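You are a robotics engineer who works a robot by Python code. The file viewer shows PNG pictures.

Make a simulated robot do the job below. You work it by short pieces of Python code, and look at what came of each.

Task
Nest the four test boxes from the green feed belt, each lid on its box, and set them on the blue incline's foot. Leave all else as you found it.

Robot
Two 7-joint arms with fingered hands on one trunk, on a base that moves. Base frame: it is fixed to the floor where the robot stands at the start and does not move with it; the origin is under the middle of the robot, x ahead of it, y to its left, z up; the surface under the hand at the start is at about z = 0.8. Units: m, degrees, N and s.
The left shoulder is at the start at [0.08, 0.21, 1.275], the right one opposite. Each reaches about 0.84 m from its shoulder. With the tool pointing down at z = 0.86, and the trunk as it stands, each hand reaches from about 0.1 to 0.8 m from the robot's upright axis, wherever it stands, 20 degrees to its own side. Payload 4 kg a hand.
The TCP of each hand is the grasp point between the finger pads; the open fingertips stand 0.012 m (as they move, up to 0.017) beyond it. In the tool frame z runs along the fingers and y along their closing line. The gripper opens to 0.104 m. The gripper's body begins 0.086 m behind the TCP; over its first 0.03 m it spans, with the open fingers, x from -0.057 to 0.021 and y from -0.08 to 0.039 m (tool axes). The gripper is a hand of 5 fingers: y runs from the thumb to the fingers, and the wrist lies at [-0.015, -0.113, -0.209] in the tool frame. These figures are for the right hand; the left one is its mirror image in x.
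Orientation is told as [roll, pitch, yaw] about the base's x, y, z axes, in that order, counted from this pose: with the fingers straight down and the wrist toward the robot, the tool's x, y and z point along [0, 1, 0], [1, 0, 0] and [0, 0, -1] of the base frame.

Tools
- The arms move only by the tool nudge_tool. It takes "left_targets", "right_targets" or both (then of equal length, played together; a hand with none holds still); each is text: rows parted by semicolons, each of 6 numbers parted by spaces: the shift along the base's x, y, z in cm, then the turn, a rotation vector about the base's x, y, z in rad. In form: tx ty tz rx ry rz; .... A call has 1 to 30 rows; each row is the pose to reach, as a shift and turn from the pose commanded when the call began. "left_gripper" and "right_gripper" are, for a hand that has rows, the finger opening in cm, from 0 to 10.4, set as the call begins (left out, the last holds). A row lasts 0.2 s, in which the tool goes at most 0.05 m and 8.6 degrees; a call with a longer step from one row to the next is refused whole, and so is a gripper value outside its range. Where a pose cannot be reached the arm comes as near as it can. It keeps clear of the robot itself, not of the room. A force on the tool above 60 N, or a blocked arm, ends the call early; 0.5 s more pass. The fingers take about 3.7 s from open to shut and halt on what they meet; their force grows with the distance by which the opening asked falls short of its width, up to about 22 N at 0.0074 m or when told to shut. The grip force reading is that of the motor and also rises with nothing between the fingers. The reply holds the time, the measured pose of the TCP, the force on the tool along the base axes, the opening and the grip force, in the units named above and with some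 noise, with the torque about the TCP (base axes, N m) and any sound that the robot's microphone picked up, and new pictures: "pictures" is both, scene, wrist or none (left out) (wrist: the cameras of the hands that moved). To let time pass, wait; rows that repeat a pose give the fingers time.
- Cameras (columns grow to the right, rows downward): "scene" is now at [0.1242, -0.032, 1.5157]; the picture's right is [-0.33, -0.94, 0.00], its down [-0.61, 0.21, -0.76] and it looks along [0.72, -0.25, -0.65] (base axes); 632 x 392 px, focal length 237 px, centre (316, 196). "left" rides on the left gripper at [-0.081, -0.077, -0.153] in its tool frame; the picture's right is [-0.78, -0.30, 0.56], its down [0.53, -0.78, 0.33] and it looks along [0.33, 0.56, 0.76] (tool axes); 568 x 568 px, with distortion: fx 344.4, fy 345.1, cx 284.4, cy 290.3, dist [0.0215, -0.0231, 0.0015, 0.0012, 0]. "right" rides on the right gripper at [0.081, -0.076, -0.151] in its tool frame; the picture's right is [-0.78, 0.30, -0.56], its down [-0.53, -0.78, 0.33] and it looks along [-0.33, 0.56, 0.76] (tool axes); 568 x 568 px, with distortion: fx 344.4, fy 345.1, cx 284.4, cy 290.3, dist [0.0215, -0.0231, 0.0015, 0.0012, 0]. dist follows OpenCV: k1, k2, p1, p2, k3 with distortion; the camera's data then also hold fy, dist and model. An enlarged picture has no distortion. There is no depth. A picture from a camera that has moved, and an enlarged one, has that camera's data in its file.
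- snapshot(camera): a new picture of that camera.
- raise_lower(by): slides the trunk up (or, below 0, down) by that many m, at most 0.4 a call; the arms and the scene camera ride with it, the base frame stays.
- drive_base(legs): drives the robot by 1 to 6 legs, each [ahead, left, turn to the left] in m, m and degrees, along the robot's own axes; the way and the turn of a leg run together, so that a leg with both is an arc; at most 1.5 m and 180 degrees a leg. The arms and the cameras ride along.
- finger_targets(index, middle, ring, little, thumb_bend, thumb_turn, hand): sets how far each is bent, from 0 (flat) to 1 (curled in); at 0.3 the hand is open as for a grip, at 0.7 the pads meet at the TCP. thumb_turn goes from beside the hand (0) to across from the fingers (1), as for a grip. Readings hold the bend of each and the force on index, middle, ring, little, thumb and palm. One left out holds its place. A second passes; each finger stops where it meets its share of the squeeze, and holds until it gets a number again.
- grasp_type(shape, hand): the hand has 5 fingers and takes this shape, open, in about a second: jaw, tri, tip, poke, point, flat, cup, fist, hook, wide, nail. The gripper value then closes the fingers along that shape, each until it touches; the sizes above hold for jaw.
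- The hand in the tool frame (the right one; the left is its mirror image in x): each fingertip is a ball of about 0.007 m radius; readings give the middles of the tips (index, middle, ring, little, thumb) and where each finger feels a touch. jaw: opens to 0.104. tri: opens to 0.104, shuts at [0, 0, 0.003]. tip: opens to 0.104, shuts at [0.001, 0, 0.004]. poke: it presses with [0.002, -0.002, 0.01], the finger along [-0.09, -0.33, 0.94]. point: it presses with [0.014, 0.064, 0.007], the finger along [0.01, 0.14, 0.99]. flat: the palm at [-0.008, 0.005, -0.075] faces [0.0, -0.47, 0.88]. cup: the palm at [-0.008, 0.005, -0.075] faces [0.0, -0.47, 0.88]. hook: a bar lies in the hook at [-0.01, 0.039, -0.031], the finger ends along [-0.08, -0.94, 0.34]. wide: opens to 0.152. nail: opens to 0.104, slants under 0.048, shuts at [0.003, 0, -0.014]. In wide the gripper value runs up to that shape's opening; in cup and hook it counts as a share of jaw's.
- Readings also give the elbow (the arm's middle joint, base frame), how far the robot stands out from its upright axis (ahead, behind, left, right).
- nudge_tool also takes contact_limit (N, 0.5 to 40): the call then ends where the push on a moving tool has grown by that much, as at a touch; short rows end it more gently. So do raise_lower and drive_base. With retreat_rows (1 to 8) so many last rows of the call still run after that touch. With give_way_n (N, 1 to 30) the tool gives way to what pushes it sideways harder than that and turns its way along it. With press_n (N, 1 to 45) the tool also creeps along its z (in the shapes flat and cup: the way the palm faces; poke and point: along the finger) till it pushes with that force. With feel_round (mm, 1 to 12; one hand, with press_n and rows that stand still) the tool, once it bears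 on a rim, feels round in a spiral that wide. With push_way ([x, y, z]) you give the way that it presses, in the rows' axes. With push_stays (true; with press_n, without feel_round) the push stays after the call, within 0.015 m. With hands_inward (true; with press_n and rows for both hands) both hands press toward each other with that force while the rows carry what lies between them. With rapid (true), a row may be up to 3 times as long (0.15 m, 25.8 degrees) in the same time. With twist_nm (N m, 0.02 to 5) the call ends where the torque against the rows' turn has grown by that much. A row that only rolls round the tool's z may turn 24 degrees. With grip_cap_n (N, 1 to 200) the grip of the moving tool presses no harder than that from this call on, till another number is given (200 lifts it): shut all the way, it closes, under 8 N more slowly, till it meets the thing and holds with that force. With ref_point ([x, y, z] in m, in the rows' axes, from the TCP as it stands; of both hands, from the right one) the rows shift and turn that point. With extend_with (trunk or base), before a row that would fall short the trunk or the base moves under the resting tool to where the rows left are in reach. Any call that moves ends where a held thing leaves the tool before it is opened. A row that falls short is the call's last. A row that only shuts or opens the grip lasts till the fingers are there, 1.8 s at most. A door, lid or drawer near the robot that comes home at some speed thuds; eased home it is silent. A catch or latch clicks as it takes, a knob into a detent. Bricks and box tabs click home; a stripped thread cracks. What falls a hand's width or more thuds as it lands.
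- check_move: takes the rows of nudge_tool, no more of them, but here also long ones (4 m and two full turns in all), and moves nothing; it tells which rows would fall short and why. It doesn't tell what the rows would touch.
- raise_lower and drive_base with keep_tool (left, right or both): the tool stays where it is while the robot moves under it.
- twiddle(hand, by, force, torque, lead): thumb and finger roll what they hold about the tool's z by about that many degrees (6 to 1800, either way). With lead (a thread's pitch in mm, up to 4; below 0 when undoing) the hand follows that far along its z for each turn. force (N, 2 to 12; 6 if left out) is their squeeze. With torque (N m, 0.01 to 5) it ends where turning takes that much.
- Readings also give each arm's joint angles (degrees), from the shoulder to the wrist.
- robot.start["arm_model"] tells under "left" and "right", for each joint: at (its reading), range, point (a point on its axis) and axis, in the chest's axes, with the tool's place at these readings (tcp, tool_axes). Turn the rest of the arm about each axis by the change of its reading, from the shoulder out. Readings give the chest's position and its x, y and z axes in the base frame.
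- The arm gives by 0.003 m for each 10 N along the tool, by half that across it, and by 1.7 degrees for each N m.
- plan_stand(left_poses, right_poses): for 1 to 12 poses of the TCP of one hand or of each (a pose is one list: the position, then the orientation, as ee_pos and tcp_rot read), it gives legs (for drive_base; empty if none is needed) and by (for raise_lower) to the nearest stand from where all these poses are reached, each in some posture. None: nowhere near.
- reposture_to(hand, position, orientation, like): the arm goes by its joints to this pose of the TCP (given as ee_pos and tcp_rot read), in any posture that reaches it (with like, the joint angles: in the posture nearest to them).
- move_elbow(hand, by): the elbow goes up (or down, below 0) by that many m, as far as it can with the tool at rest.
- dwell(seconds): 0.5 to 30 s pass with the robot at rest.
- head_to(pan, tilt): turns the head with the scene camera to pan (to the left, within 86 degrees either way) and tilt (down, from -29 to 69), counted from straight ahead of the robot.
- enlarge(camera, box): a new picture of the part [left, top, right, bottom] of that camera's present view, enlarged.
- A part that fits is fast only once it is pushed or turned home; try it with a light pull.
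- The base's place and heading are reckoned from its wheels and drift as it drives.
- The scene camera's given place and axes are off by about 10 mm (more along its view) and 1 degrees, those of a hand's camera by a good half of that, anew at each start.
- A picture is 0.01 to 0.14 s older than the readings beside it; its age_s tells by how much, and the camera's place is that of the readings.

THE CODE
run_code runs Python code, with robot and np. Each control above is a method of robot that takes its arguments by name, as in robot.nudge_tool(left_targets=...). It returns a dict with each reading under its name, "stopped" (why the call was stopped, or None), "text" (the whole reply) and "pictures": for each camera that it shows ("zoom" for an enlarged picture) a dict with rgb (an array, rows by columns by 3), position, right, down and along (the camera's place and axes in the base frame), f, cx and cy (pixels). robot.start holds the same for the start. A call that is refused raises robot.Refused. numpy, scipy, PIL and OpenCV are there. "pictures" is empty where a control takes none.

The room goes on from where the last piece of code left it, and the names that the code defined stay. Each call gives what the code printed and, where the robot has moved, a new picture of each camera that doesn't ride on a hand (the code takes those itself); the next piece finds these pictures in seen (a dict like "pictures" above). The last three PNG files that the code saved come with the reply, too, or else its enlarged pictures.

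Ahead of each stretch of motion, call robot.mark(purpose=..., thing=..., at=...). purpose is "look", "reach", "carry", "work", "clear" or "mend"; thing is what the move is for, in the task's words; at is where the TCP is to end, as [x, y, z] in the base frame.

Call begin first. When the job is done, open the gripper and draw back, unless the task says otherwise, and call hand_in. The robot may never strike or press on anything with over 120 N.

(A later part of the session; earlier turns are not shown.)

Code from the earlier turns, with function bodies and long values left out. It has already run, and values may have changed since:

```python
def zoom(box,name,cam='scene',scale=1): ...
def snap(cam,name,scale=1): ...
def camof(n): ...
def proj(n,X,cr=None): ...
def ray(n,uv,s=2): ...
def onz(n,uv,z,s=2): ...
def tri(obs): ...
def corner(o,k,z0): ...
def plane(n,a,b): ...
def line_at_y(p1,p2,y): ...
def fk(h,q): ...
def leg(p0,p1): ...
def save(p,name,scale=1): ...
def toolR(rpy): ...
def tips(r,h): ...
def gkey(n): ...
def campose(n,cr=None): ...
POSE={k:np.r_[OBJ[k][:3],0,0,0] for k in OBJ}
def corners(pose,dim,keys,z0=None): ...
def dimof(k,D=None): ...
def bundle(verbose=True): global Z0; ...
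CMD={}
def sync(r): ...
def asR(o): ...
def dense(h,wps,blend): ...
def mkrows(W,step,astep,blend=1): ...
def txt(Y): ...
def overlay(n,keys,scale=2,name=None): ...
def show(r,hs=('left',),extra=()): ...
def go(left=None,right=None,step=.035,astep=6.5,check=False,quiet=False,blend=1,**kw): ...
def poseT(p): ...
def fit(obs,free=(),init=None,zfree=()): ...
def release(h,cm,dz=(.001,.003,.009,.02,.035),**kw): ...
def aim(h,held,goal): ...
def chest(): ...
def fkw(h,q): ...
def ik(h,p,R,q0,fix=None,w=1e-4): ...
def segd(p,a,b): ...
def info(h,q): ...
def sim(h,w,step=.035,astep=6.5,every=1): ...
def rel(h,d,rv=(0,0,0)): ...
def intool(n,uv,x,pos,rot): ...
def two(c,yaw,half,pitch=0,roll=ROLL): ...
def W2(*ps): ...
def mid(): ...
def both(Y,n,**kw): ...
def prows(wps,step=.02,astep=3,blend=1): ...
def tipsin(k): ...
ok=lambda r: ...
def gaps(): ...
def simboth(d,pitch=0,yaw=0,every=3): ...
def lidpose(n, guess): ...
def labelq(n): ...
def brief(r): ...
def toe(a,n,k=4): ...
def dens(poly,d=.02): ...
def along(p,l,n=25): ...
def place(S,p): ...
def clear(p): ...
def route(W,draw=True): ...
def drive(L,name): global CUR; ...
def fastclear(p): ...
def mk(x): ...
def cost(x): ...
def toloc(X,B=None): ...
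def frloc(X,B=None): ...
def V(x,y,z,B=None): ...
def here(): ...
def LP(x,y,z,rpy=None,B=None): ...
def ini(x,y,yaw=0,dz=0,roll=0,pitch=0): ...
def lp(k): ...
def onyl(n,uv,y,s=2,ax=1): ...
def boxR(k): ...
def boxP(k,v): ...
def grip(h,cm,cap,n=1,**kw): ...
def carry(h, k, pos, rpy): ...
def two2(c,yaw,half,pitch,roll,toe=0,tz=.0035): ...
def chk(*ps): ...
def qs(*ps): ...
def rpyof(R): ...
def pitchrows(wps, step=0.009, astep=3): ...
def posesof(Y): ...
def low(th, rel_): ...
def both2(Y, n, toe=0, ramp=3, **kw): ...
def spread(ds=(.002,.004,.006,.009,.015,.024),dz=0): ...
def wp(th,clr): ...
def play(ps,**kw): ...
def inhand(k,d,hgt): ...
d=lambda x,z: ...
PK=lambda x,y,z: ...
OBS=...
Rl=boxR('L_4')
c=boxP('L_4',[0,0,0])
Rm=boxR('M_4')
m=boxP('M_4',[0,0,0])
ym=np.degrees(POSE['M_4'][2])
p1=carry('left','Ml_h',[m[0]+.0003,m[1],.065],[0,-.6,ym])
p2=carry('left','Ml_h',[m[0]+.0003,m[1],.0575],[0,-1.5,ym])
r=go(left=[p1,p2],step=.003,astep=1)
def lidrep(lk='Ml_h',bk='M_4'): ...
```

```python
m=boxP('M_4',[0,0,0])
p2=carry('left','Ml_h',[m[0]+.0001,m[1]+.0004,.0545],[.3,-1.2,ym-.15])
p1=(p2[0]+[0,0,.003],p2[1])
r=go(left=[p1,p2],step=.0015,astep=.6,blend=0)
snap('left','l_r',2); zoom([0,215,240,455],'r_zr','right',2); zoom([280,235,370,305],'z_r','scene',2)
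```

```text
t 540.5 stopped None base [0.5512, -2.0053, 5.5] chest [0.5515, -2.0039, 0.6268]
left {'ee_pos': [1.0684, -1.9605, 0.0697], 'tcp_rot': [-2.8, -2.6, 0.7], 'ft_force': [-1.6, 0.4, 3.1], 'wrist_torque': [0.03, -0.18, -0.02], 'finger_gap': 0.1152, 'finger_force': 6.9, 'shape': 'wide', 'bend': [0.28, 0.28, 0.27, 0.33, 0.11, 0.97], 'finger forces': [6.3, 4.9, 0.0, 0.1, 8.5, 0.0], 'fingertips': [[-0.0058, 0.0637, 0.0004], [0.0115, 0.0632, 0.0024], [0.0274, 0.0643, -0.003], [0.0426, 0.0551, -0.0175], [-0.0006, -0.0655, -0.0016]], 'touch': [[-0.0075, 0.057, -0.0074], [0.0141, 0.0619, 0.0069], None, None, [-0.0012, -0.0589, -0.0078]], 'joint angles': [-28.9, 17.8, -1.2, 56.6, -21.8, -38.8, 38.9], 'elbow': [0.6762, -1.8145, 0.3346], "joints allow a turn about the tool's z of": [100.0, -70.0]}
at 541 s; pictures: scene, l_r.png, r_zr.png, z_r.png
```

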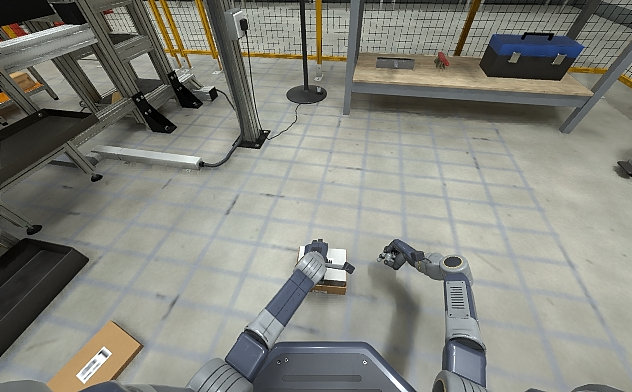

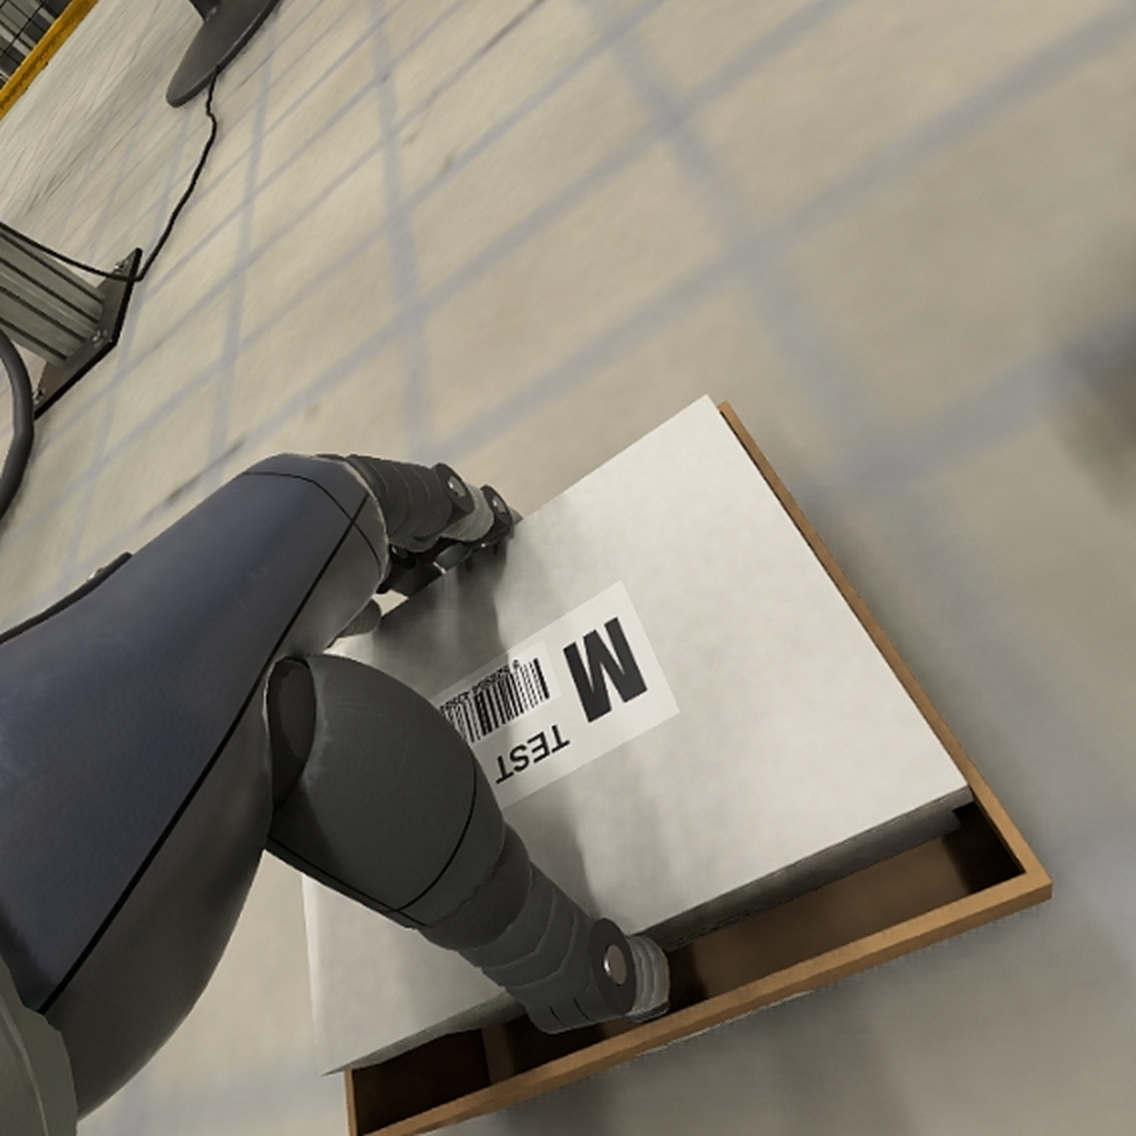

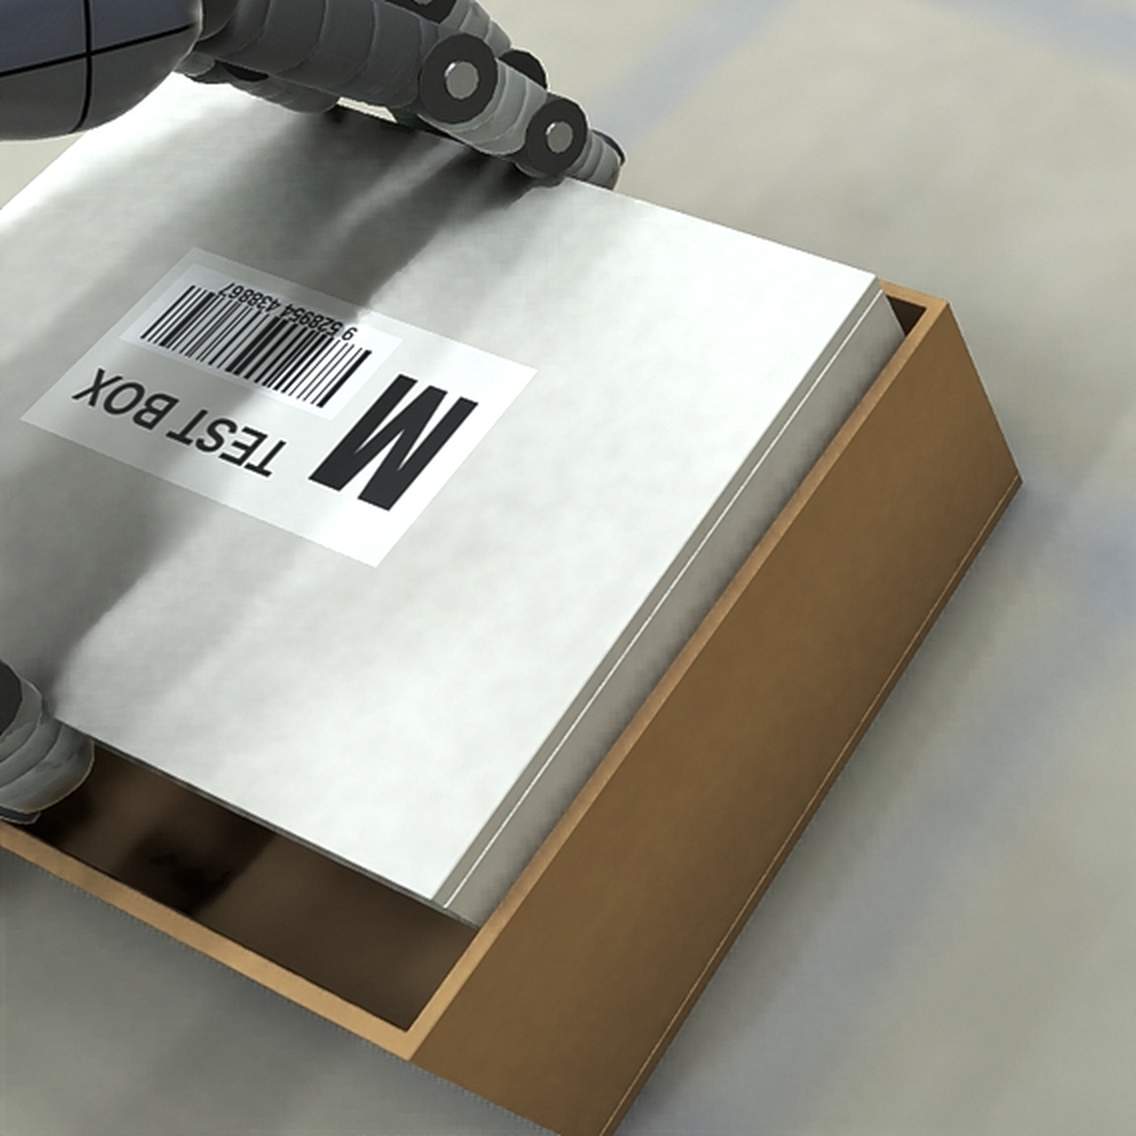

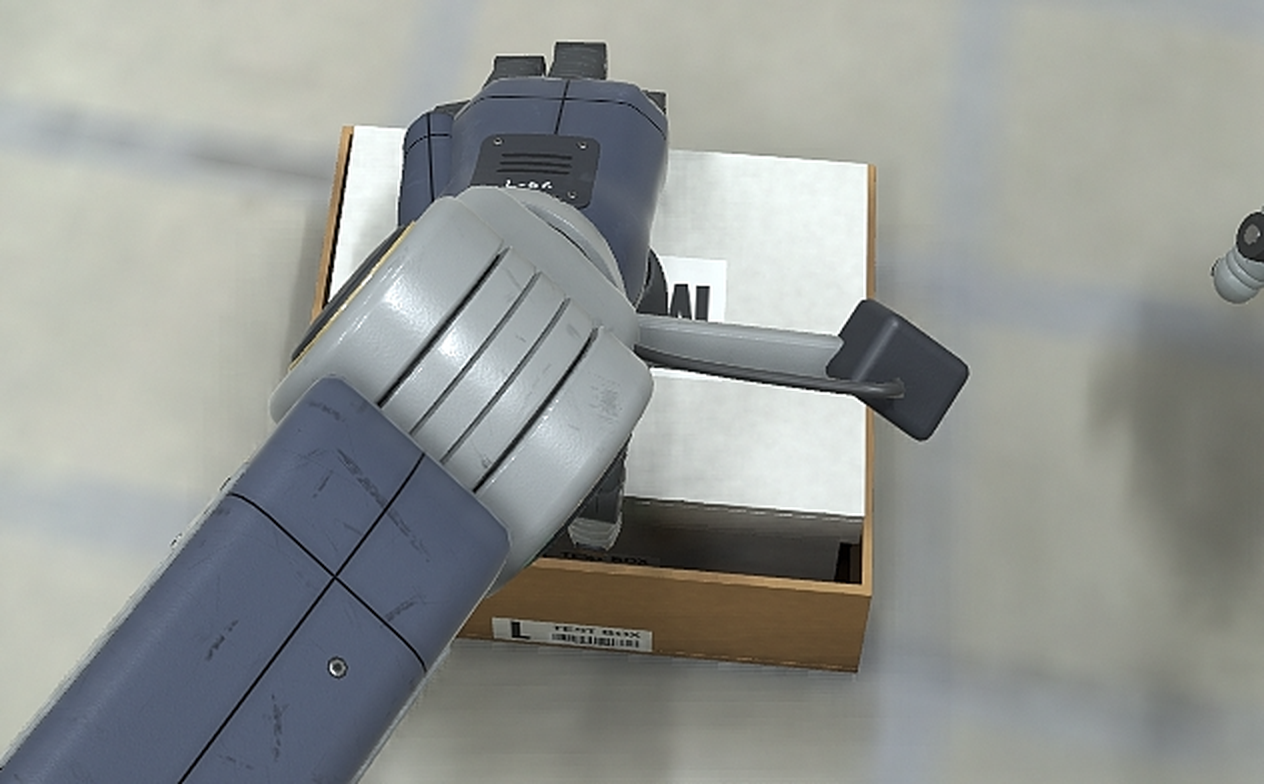

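```python
OBS['Ml_h']={'l_r':{'tFR':(708,394),'tNR':(968,785),'tNL':(324,1075)},'r_zr':{'tFR':(876,277),'tNR':(433,900)},'z_r':{'tFL':(354,125),'tFR':(869,164),'tNR':(864,517),'bNR':(860,544)}}
OBS['L_4'].update({'l_r':{'tFR':(727,400),'tNR':(1052,884)},'r_zr':{'tFR':(948,301),'tNR':(409,1061),'bFR':(1023,482)},'z_r':{'tFL':(343,126),'tFR':(876,166),'tNR':(871,594),'bNR':(858,672)}})
fit(OBS,free=['Ml_h']); lidrep(); print(CMD['left'][0])
```

```text
[('M_4', 'z_o', 1.1), ('M_4', 'r_zo', 0.9), ('M_4', 'r_zp', 1.8), ('M_4', 'z_p', 0.9), ('L_4', 'z_o', 2.5), ('L_4', 'r_zo', 0.5), ('L_4', 'r_zp', 1.2), ('L_4', 'z_p', 0.8), ('L_4', 'l_p', 0.4), ('L_4', 'l_q', 0.1), ('L_4', 'r_zq', 0.9), ('L_4', 'z_q', 1.1), ('L_4', 'l_r', 0.8), ('L_4', 'r_zr', 3.6), ('L_4', 'z_r', 1.7), ('Ml_h', 'l_r', 0.7), ('Ml_h', 'r_zr', 1.6), ('Ml_h', 'z_r', 2.0)]
M_4 [ 1.0651 -1.9575  0.0035] rpy [ 0.   -0.1   0.06] sd [0.0004 0.0004 0.0002] [0.05 0.06 0.08]
L_4 [ 1.0618 -1.9566 -0.0013] rpy [-0.17  0.05  0.14] sd [0.0004 0.0004 0.0002] [0.05 0.05 0.06]
Ml_h [ 1.0665 -1.9583  0.0553] rpy [ 0.56 -1.74  0.54] sd [0.0004 0.0004 0.0004] [0.2  0.21 0.1 ]
centre [ 0.0014 -0.0008  0.0518]
FL [5.1 4.  3.6]
FR [ 6.5 -4.6  2. ]
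NL [-3.7  3.1  0.3]
NR [-2.2 -5.5 -1.3]
[ 1.0666 -1.9609  0.0688]
at 541 s; pictures: none, as the robot has not moved
```

```python
r=go(left=[rel('left',[-.0002,.0004,.0008],[0,0,-.25])],blend=0)
snap('left','l_s',2); zoom([0,215,240,455],'r_zs','right',2); zoom([280,235,370,305],'z_s','scene',2)
```

```text
t 541.0 stopped None base [0.5512, -2.0053, 5.5] chest [0.5516, -2.0039, 0.6267]
left {'ee_pos': [1.0682, -1.9617, 0.0703], 'tcp_rot': [-2.7, -2.6, 0.7], 'ft_force': [0.8, 0.8, 1.0], 'wrist_torque': [0.02, -0.12, 0.06], 'finger_gap': 0.1153, 'finger_force': 7.2, 'shape': 'wide', 'bend': [0.28, 0.28, 0.27, 0.33, 0.11, 0.97], 'finger forces': [6.7, 2.6, 0.0, 0.0, 8.0, 0.0], 'fingertips': [[-0.0058, 0.0637, 0.0004], [0.0115, 0.0632, 0.0024], [0.0274, 0.0643, -0.003], [0.0426, 0.0551, -0.0175], [-0.0006, -0.0655, -0.0016]], 'touch': [[-0.0064, 0.0574, -0.0072], [0.0138, 0.0618, 0.0063], None, None, [-0.0012, -0.0588, -0.0072]], 'joint angles': [-29.0, 17.7, -1.2, 56.8, -21.9, -38.9, 39.1], 'elbow': [0.6763, -1.8139, 0.3366], "joints allow a turn about the tool's z of": [100.0, -70.0]}
at 541 s; pictures: scene, l_s.png, r_zs.png, z_s.png
```

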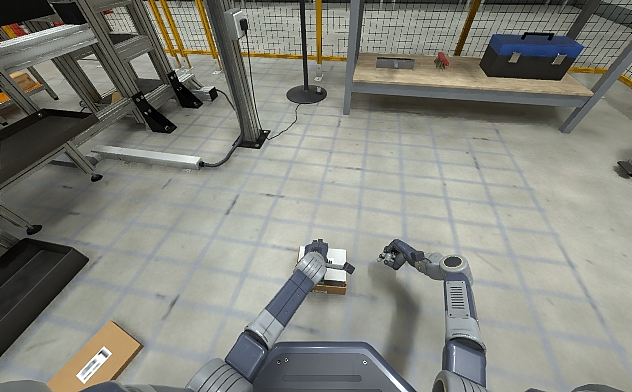

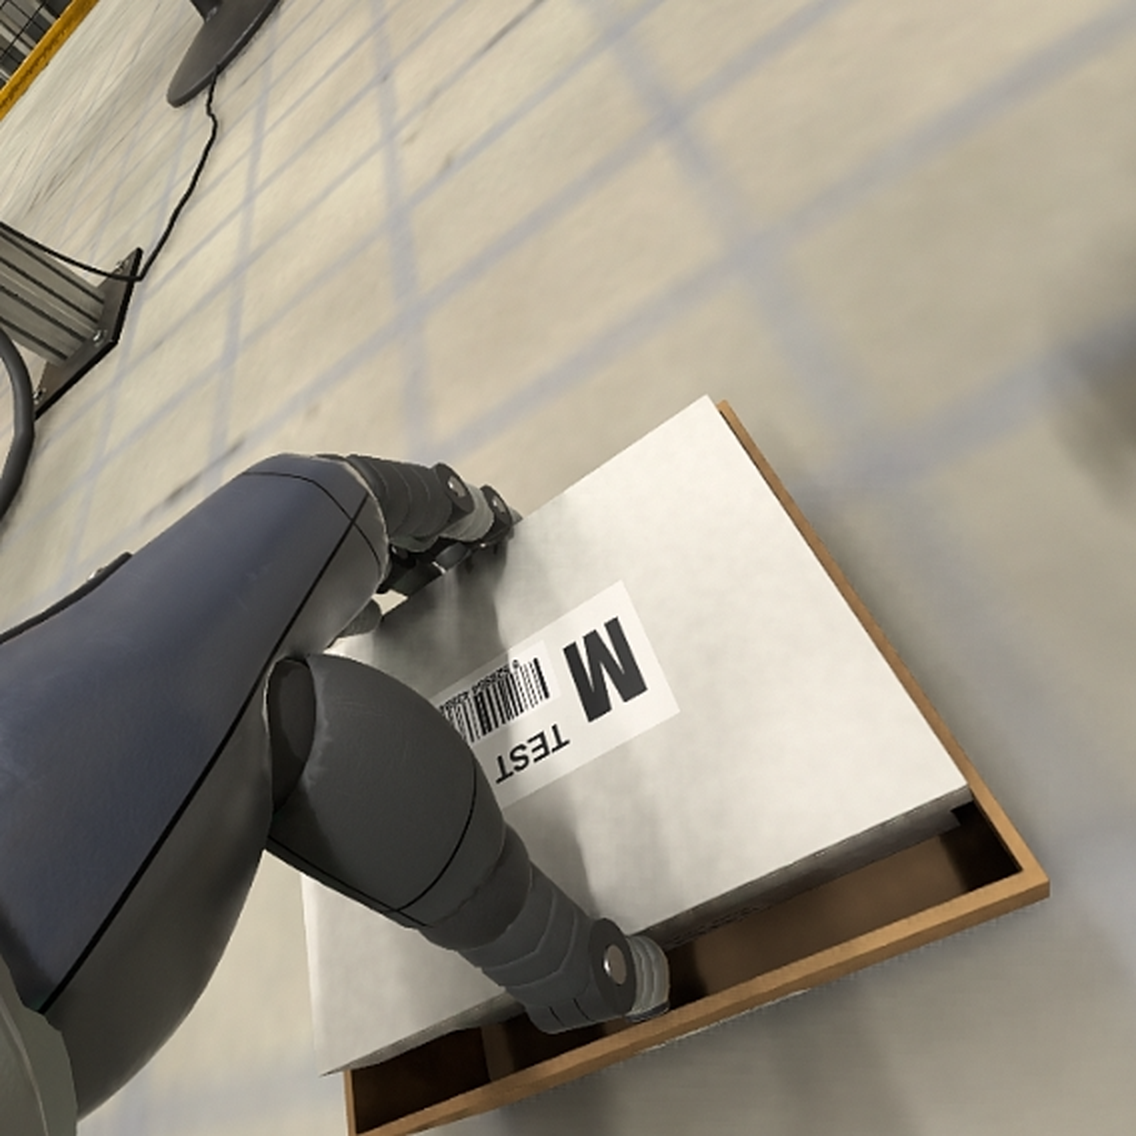

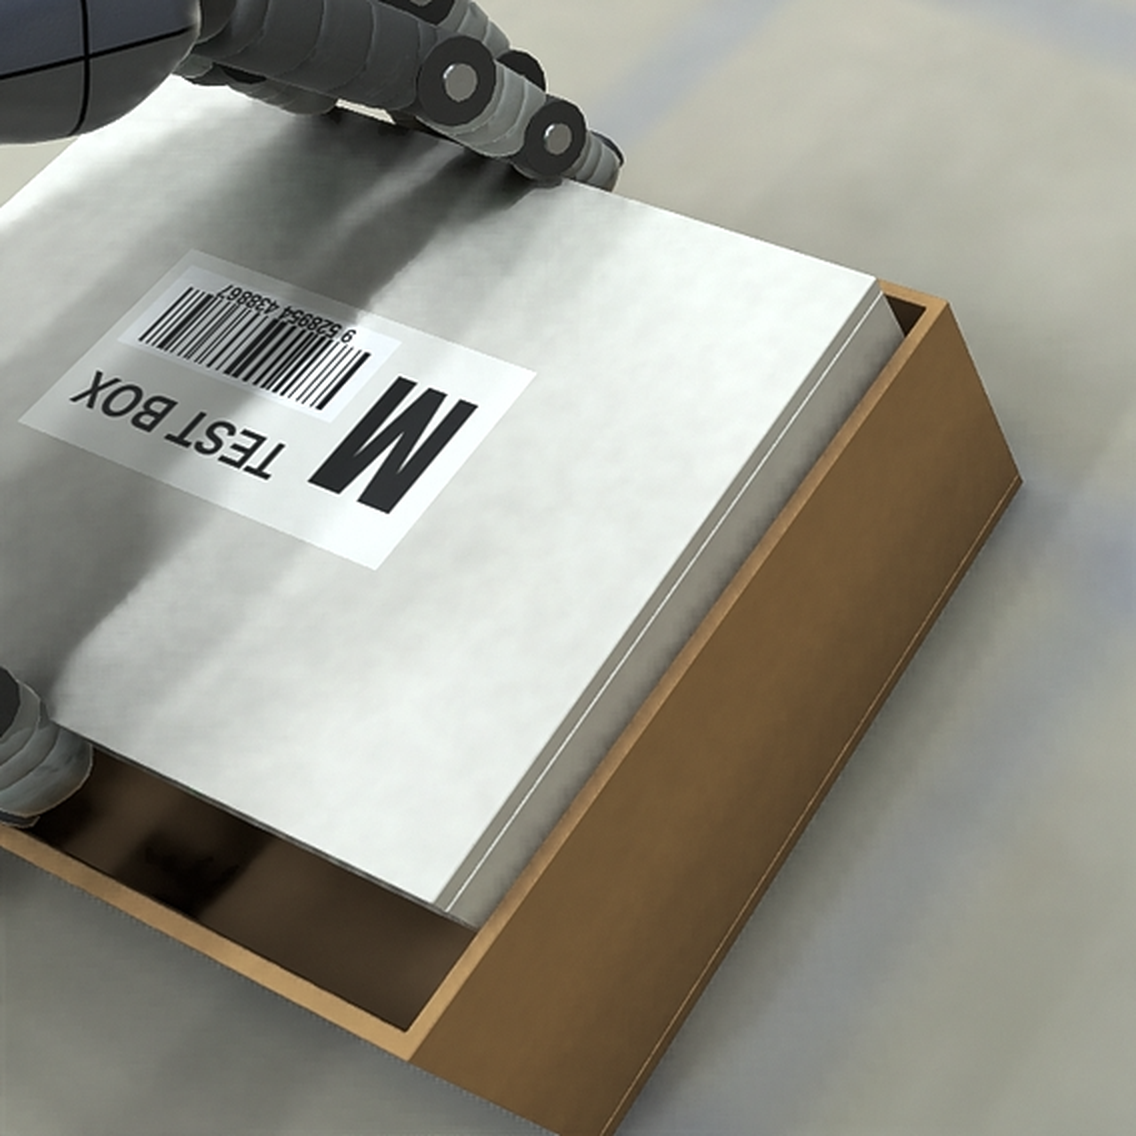

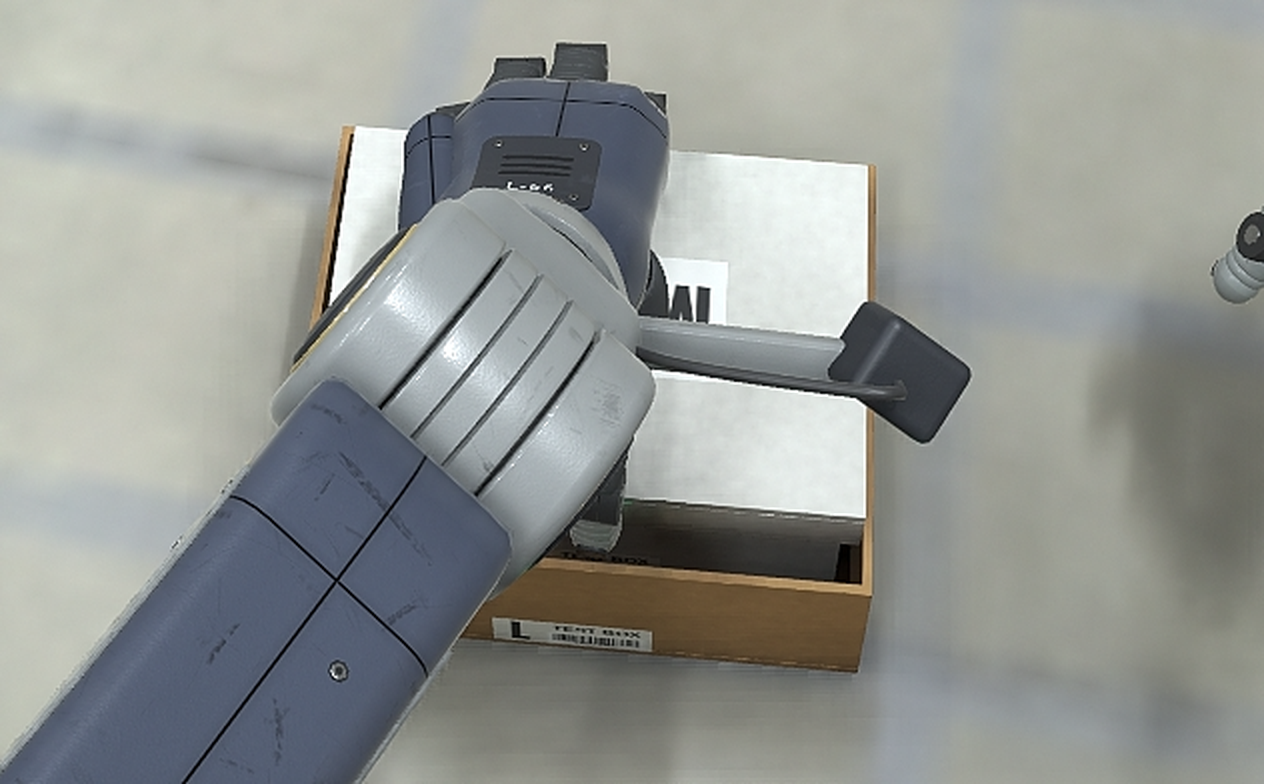

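```python
r=go(left=[rel('left',[-.0004,.0009,.0003])],blend=0)
robot.mark(purpose='clear',thing='lid of test box M',at=list(CMD['left'][0]+[0,0,.035]))
r=release('left',12.8,dz=(.0005,.002,.008,.02,.035))
snap('left','l_t',2); zoom([0,215,240,455],'r_zt','right',2); zoom([280,235,370,305],'z_t','scene',2)
```

```text
t 541.5 stopped None base [0.5512, -2.0053, 5.5] chest [0.5517, -2.0039, 0.6267]
left {'ee_pos': [1.0656, -1.9604, 0.0704], 'tcp_rot': [-2.9, -2.4, 0.7], 'ft_force': [0.4, -0.3, 0.4], 'wrist_torque': [0.01, -0.06, -0.02], 'finger_gap': 0.1158, 'finger_force': 6.9, 'shape': 'wide', 'bend': [0.28, 0.28, 0.27, 0.33, 0.11, 0.97], 'finger forces': [6.7, 2.1, 0.0, 0.0, 8.5, 0.0], 'fingertips': [[-0.0071, 0.0632, 0.0004], [0.0096, 0.0635, 0.0021], [0.0274, 0.0643, -0.003], [0.0426, 0.0551, -0.0175], [0.0008, -0.0643, -0.0026]], 'touch': [[-0.0074, 0.0571, -0.0078], [0.012, 0.0601, 0.0043], None, None, [-0.0008, -0.0591, -0.0082]], 'joint angles': [-28.8, 17.4, -1.2, 57.3, -21.4, -39.1, 38.6], 'elbow': [0.6752, -1.8163, 0.3338], "joints allow a turn about the tool's z of": [100.0, -70.0]}
t 543.8 stopped None base [0.5512, -2.0053, 5.5] chest [0.5517, -2.0039, 0.6267]
left {'ee_pos': [1.0675, -1.9601, 0.1046], 'tcp_rot': [-2.8, -2.3, 0.7], 'ft_force': [0.4, 0.7, -0.8], 'wrist_torque': [0.01, 0.03, 0.0], 'finger_gap': 0.1279, 'finger_force': 0.0, 'shape': 'wide', 'bend': [0.23, 0.24, 0.22, 0.17, 0.0, 1.0], 'finger forces': [0.1, 0.0, 0.1, 0.0, 0.1, 0.0], 'fingertips': [[-0.006, 0.0705, -0.005], [0.0115, 0.0707, -0.0023], [0.0276, 0.0712, -0.0071], [0.0433, 0.0669, -0.027], [0.0004, -0.0718, -0.0048]], 'joint angles': [-28.4, 16.5, -1.3, 65.2, -18.5, -45.8, 34.7], 'elbow': [0.673, -1.81, 0.3338], "joints allow a turn about the tool's z of": [110.0, -90.0]}
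at 544 s; pictures: scene, l_t.png, r_zt.png, z_t.png
```

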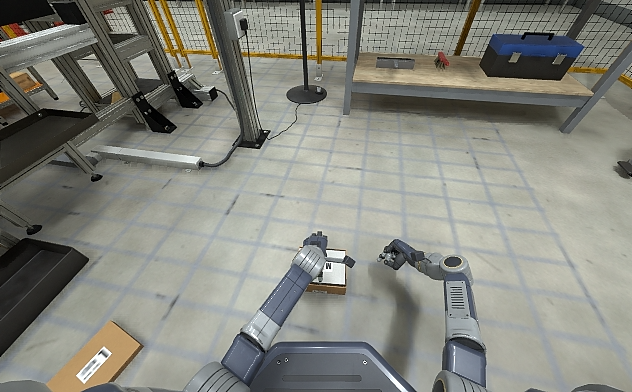

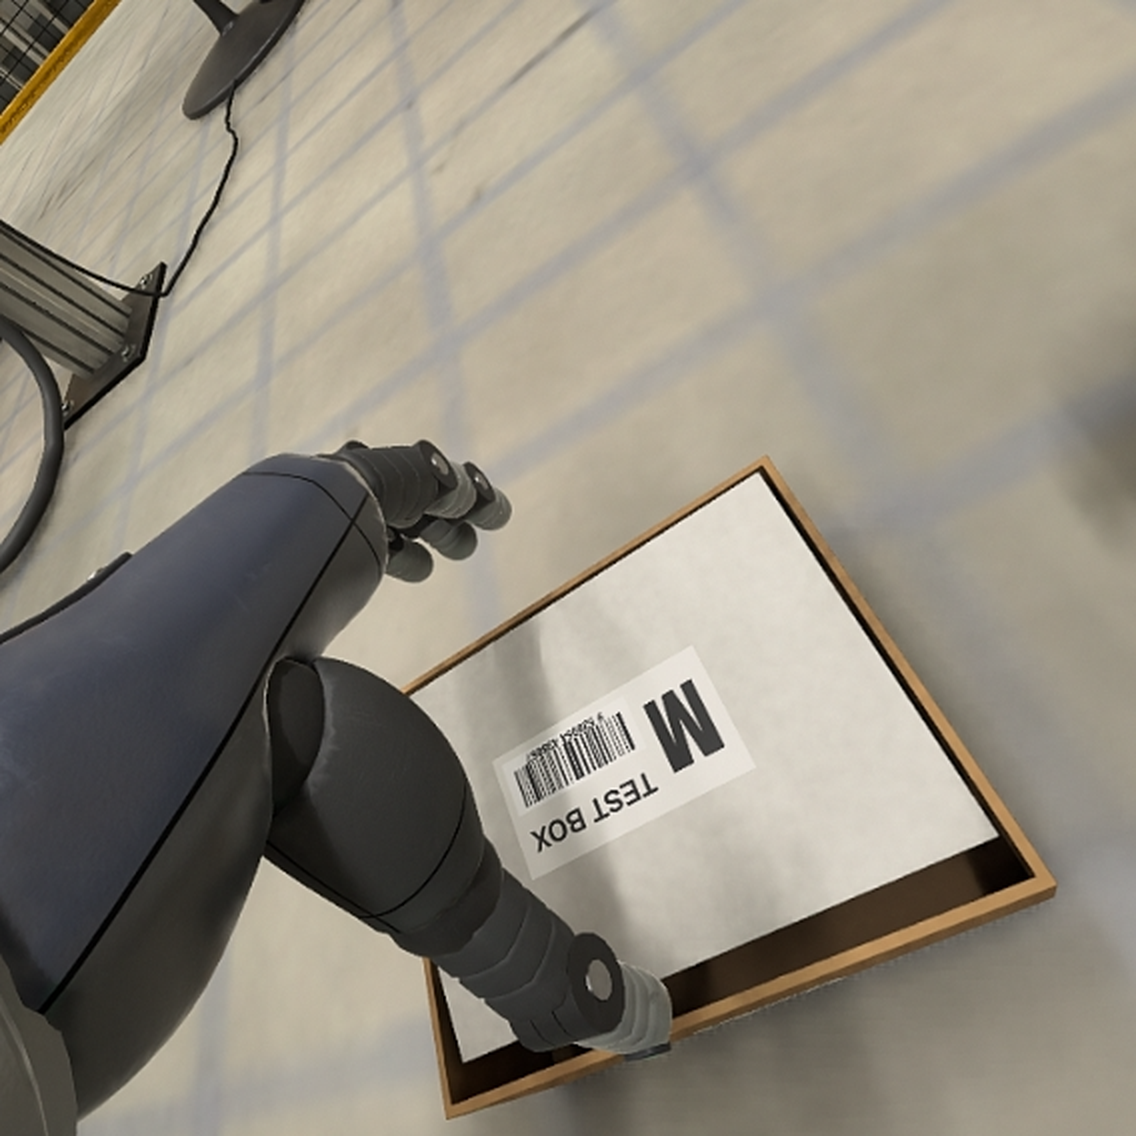

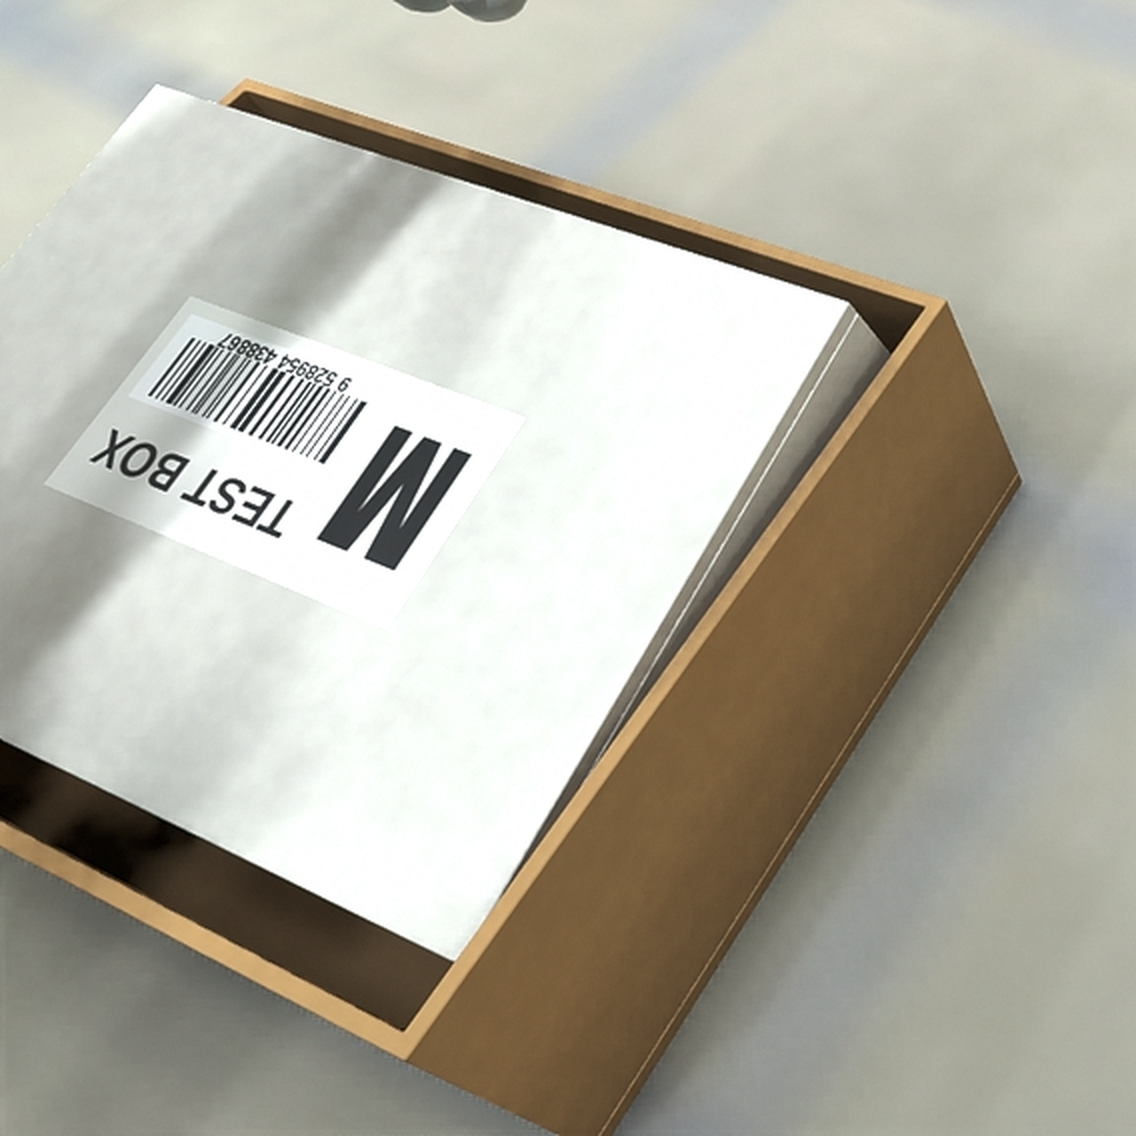

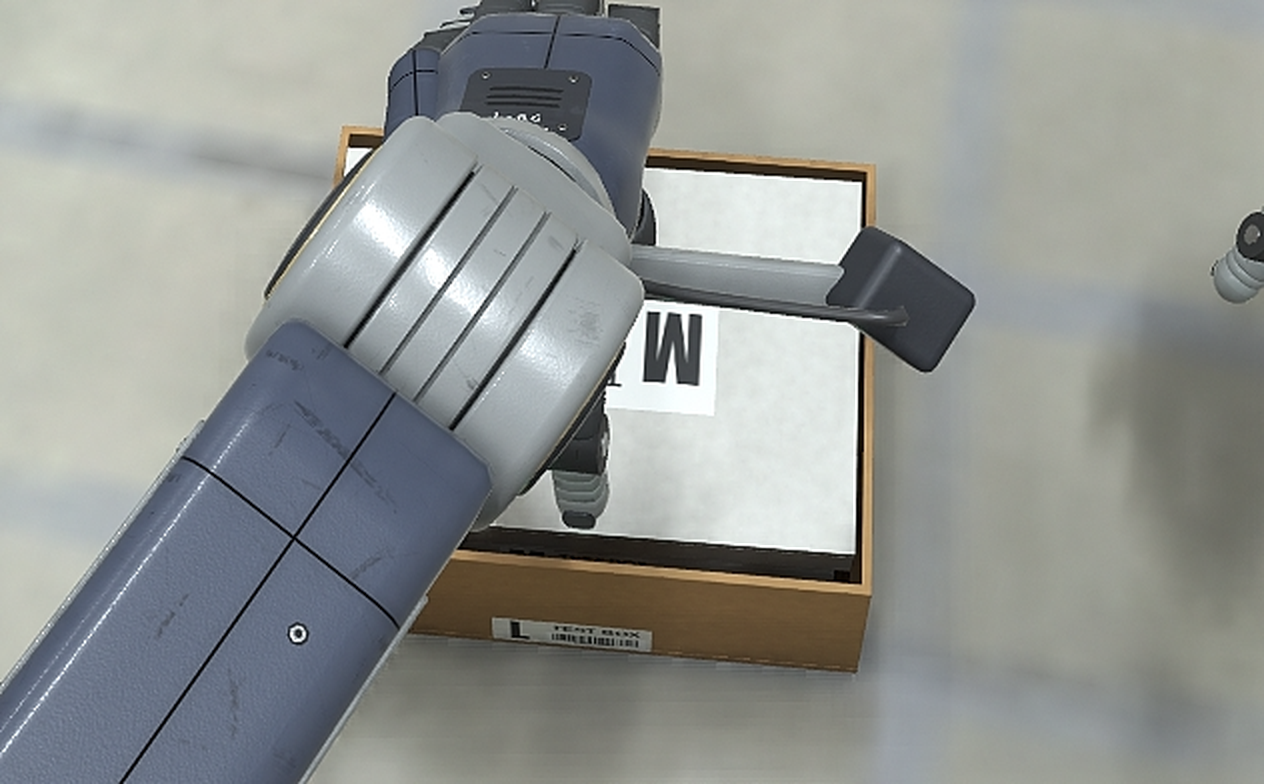

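```python
OBS['Ml_h']={'l_t':{'tFR':(758,472),'tNR':(998,836),'tNL':(463,1063)},'r_zt':{'tFR':(848,301),'tFL':(157,84)},'z_t':{'tFL':(347,147),'tFR':(862,182),'tNR':(855,555)}}
OBS['L_4'].update({'l_t':{'tFR':(765,455),'tNR':(1057,885),'tNL':(447,1119)},'r_zt':{'tFR':(948,301),'tNR':(409,1061),'bFR':(1023,482),'tFL':(245,79)},'z_t':{'tFL':(343,126),'tFR':(876,165),'tNR':(871,594),'bNR':(858,672)}})
fit(OBS,free=['Ml_h']); lidrep()
Rm=boxR('M_4'); m=boxP('M_4',[0,0,0]); print([(Rm.T@(t-m)).round(4) for t in tips(r,'left')])
```

```text
[('M_4', 'z_o', 1.2), ('M_4', 'r_zo', 0.9), ('M_4', 'r_zp', 2.0), ('M_4', 'z_p', 1.0), ('L_4', 'z_o', 2.4), ('L_4', 'r_zo', 0.6), ('L_4', 'r_zp', 1.4), ('L_4', 'z_p', 0.7), ('L_4', 'l_p', 0.4), ('L_4', 'l_q', 0.1), ('L_4', 'r_zq', 1.4), ('L_4', 'z_q', 1.1), ('L_4', 'l_r', 0.8), ('L_4', 'r_zr', 3.1), ('L_4', 'z_r', 1.4), ('L_4', 'l_t', 1.1), ('L_4', 'r_zt', 3.7), ('L_4', 'z_t', 1.0), ('Ml_h', 'l_t', 1.2), ('Ml_h', 'r_zt', 0.6), ('Ml_h', 'z_t', 1.5)]
M_4 [ 1.0651 -1.9576  0.0035] rpy [-0.   -0.11  0.05] sd [0.0004 0.0004 0.0002] [0.05 0.06 0.08]
L_4 [ 1.0617 -1.9566 -0.0014] rpy [-0.18  0.05  0.15] sd [0.0003 0.0003 0.0002] [0.05 0.05 0.05]
Ml_h [ 1.0634 -1.9569  0.0461] rpy [-0.31 -9.49  0.54] sd [0.0004 0.0004 0.0004] [0.15 0.33 0.09]
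centre [-0.0016  0.0007  0.0426]
FL [1.4 5.5 1. ]
FR [ 2.7 -3.1  1.9]
NL [ -5.9   4.5 -17.9]
NR [ -4.6  -4.1 -17. ]
[array([ 0.0729, -0.0075,  0.1091]), array([0.0731, 0.0099, 0.1056]), array([0.0732, 0.0262, 0.1096]), array([0.068 , 0.0428, 0.1285]), array([-0.0693, -0.0027,  0.1032])]
at 544 s; pictures: none, as the robot has not moved
```

```python
d=lambda x,z:Rm@np.array([x,.006,z])
w=[rel('left',d(-.04,-.012)),rel('left',d(-.04,-.026))]
robot.mark(purpose='mend',thing='lid of test box M',at=list(rel('left',d(-.036,-.046))[0]))
print(go(left=w+[rel('left',d(-.036,-.046))],check=True))
r=go(left=w,step=.014)
print([(Rm.T@(t-m)).round(4) for t in tips(r,'left')])
d=lambda x,z:Rm@np.array([x,0,z])
r=go(left=[rel('left',d(.0005,-.003)),rel('left',d(.0045,-.0045)),rel('left',d(.006,-.012)),rel('left',d(.0065,-.021))],step=.002,blend=0,contact_limit=5)
print([(Rm.T@(t-m)).round(4) for t in tips(r,'left')])
snap('left','l_u',2); zoom([0,215,240,455],'r_zu','right',2)
```

```text
5 ['every row is in reach']
True
t 545.5 stopped None base [0.5512, -2.0053, 5.5] chest [0.5516, -2.0039, 0.6267]
left {'ee_pos': [1.0254, -1.9546, 0.0795], 'tcp_rot': [-2.7, -2.2, 0.7], 'ft_force': [-1.0, -0.1, -1.3], 'wrist_torque': [-0.03, 0.0, -0.02], 'finger_gap': 0.1279, 'finger_force': 0.1, 'shape': 'wide', 'bend': [0.23, 0.24, 0.22, 0.17, 0.0, 1.0], 'finger forces': [0.0, 0.0, 0.1, 0.0, 0.0, 0.0], 'fingertips': [[-0.006, 0.0705, -0.005], [0.0115, 0.0707, -0.0023], [0.0276, 0.0712, -0.0071], [0.0433, 0.0669, -0.027], [0.0004, -0.0718, -0.0048]], 'joint angles': [-29.9, 9.4, -2.0, 68.3, -21.7, -42.8, 39.5], 'elbow': [0.6343, -1.7987, 0.3258], "joints allow a turn about the tool's z of": [120.0, -100.0]}
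[array([ 0.0308, -0.0019,  0.084 ]), array([0.0309, 0.0154, 0.0805]), array([0.0311, 0.0317, 0.0845]), array([0.0259, 0.0483, 0.1035]), array([-0.1114,  0.0028,  0.0783])]
t 548.4 stopped None base [0.5512, -2.0053, 5.5] chest [0.5514, -2.0039, 0.6267]
left {'ee_pos': [1.034, -1.9555, 0.0591], 'tcp_rot': [-2.8, -2.6, 0.7], 'ft_force': [-0.9, -0.9, 2.6], 'wrist_torque': [0.07, -0.17, -0.01], 'finger_gap': 0.1287, 'finger_force': 0.1, 'shape': 'wide', 'bend': [0.23, 0.23, 0.22, 0.17, 0.0, 1.0], 'finger forces': [0.1, 2.3, 0.1, 0.0, 0.0, 0.1], 'fingertips': [[-0.006, 0.0705, -0.005], [0.0109, 0.0713, -0.0042], [0.0276, 0.0712, -0.0071], [0.0433, 0.0669, -0.027], [0.0004, -0.0718, -0.0048]], 'touch': [None, [0.0153, 0.0744, 0.0031], None, None, None], 'joint angles': [-29.6, 11.3, -1.8, 62.4, -23.4, -38.5, 41.5], 'elbow': [0.6444, -1.804, 0.3287], "joints allow a turn about the tool's z of": [110.0, -90.0]}
[array([ 0.0393, -0.0028,  0.064 ]), array([0.04  , 0.014 , 0.0625]), array([0.0396, 0.0308, 0.0645]), array([0.0343, 0.0474, 0.0834]), array([-0.1029,  0.0019,  0.0574])]
at 548 s; pictures: scene, l_u.png, r_zu.png
```

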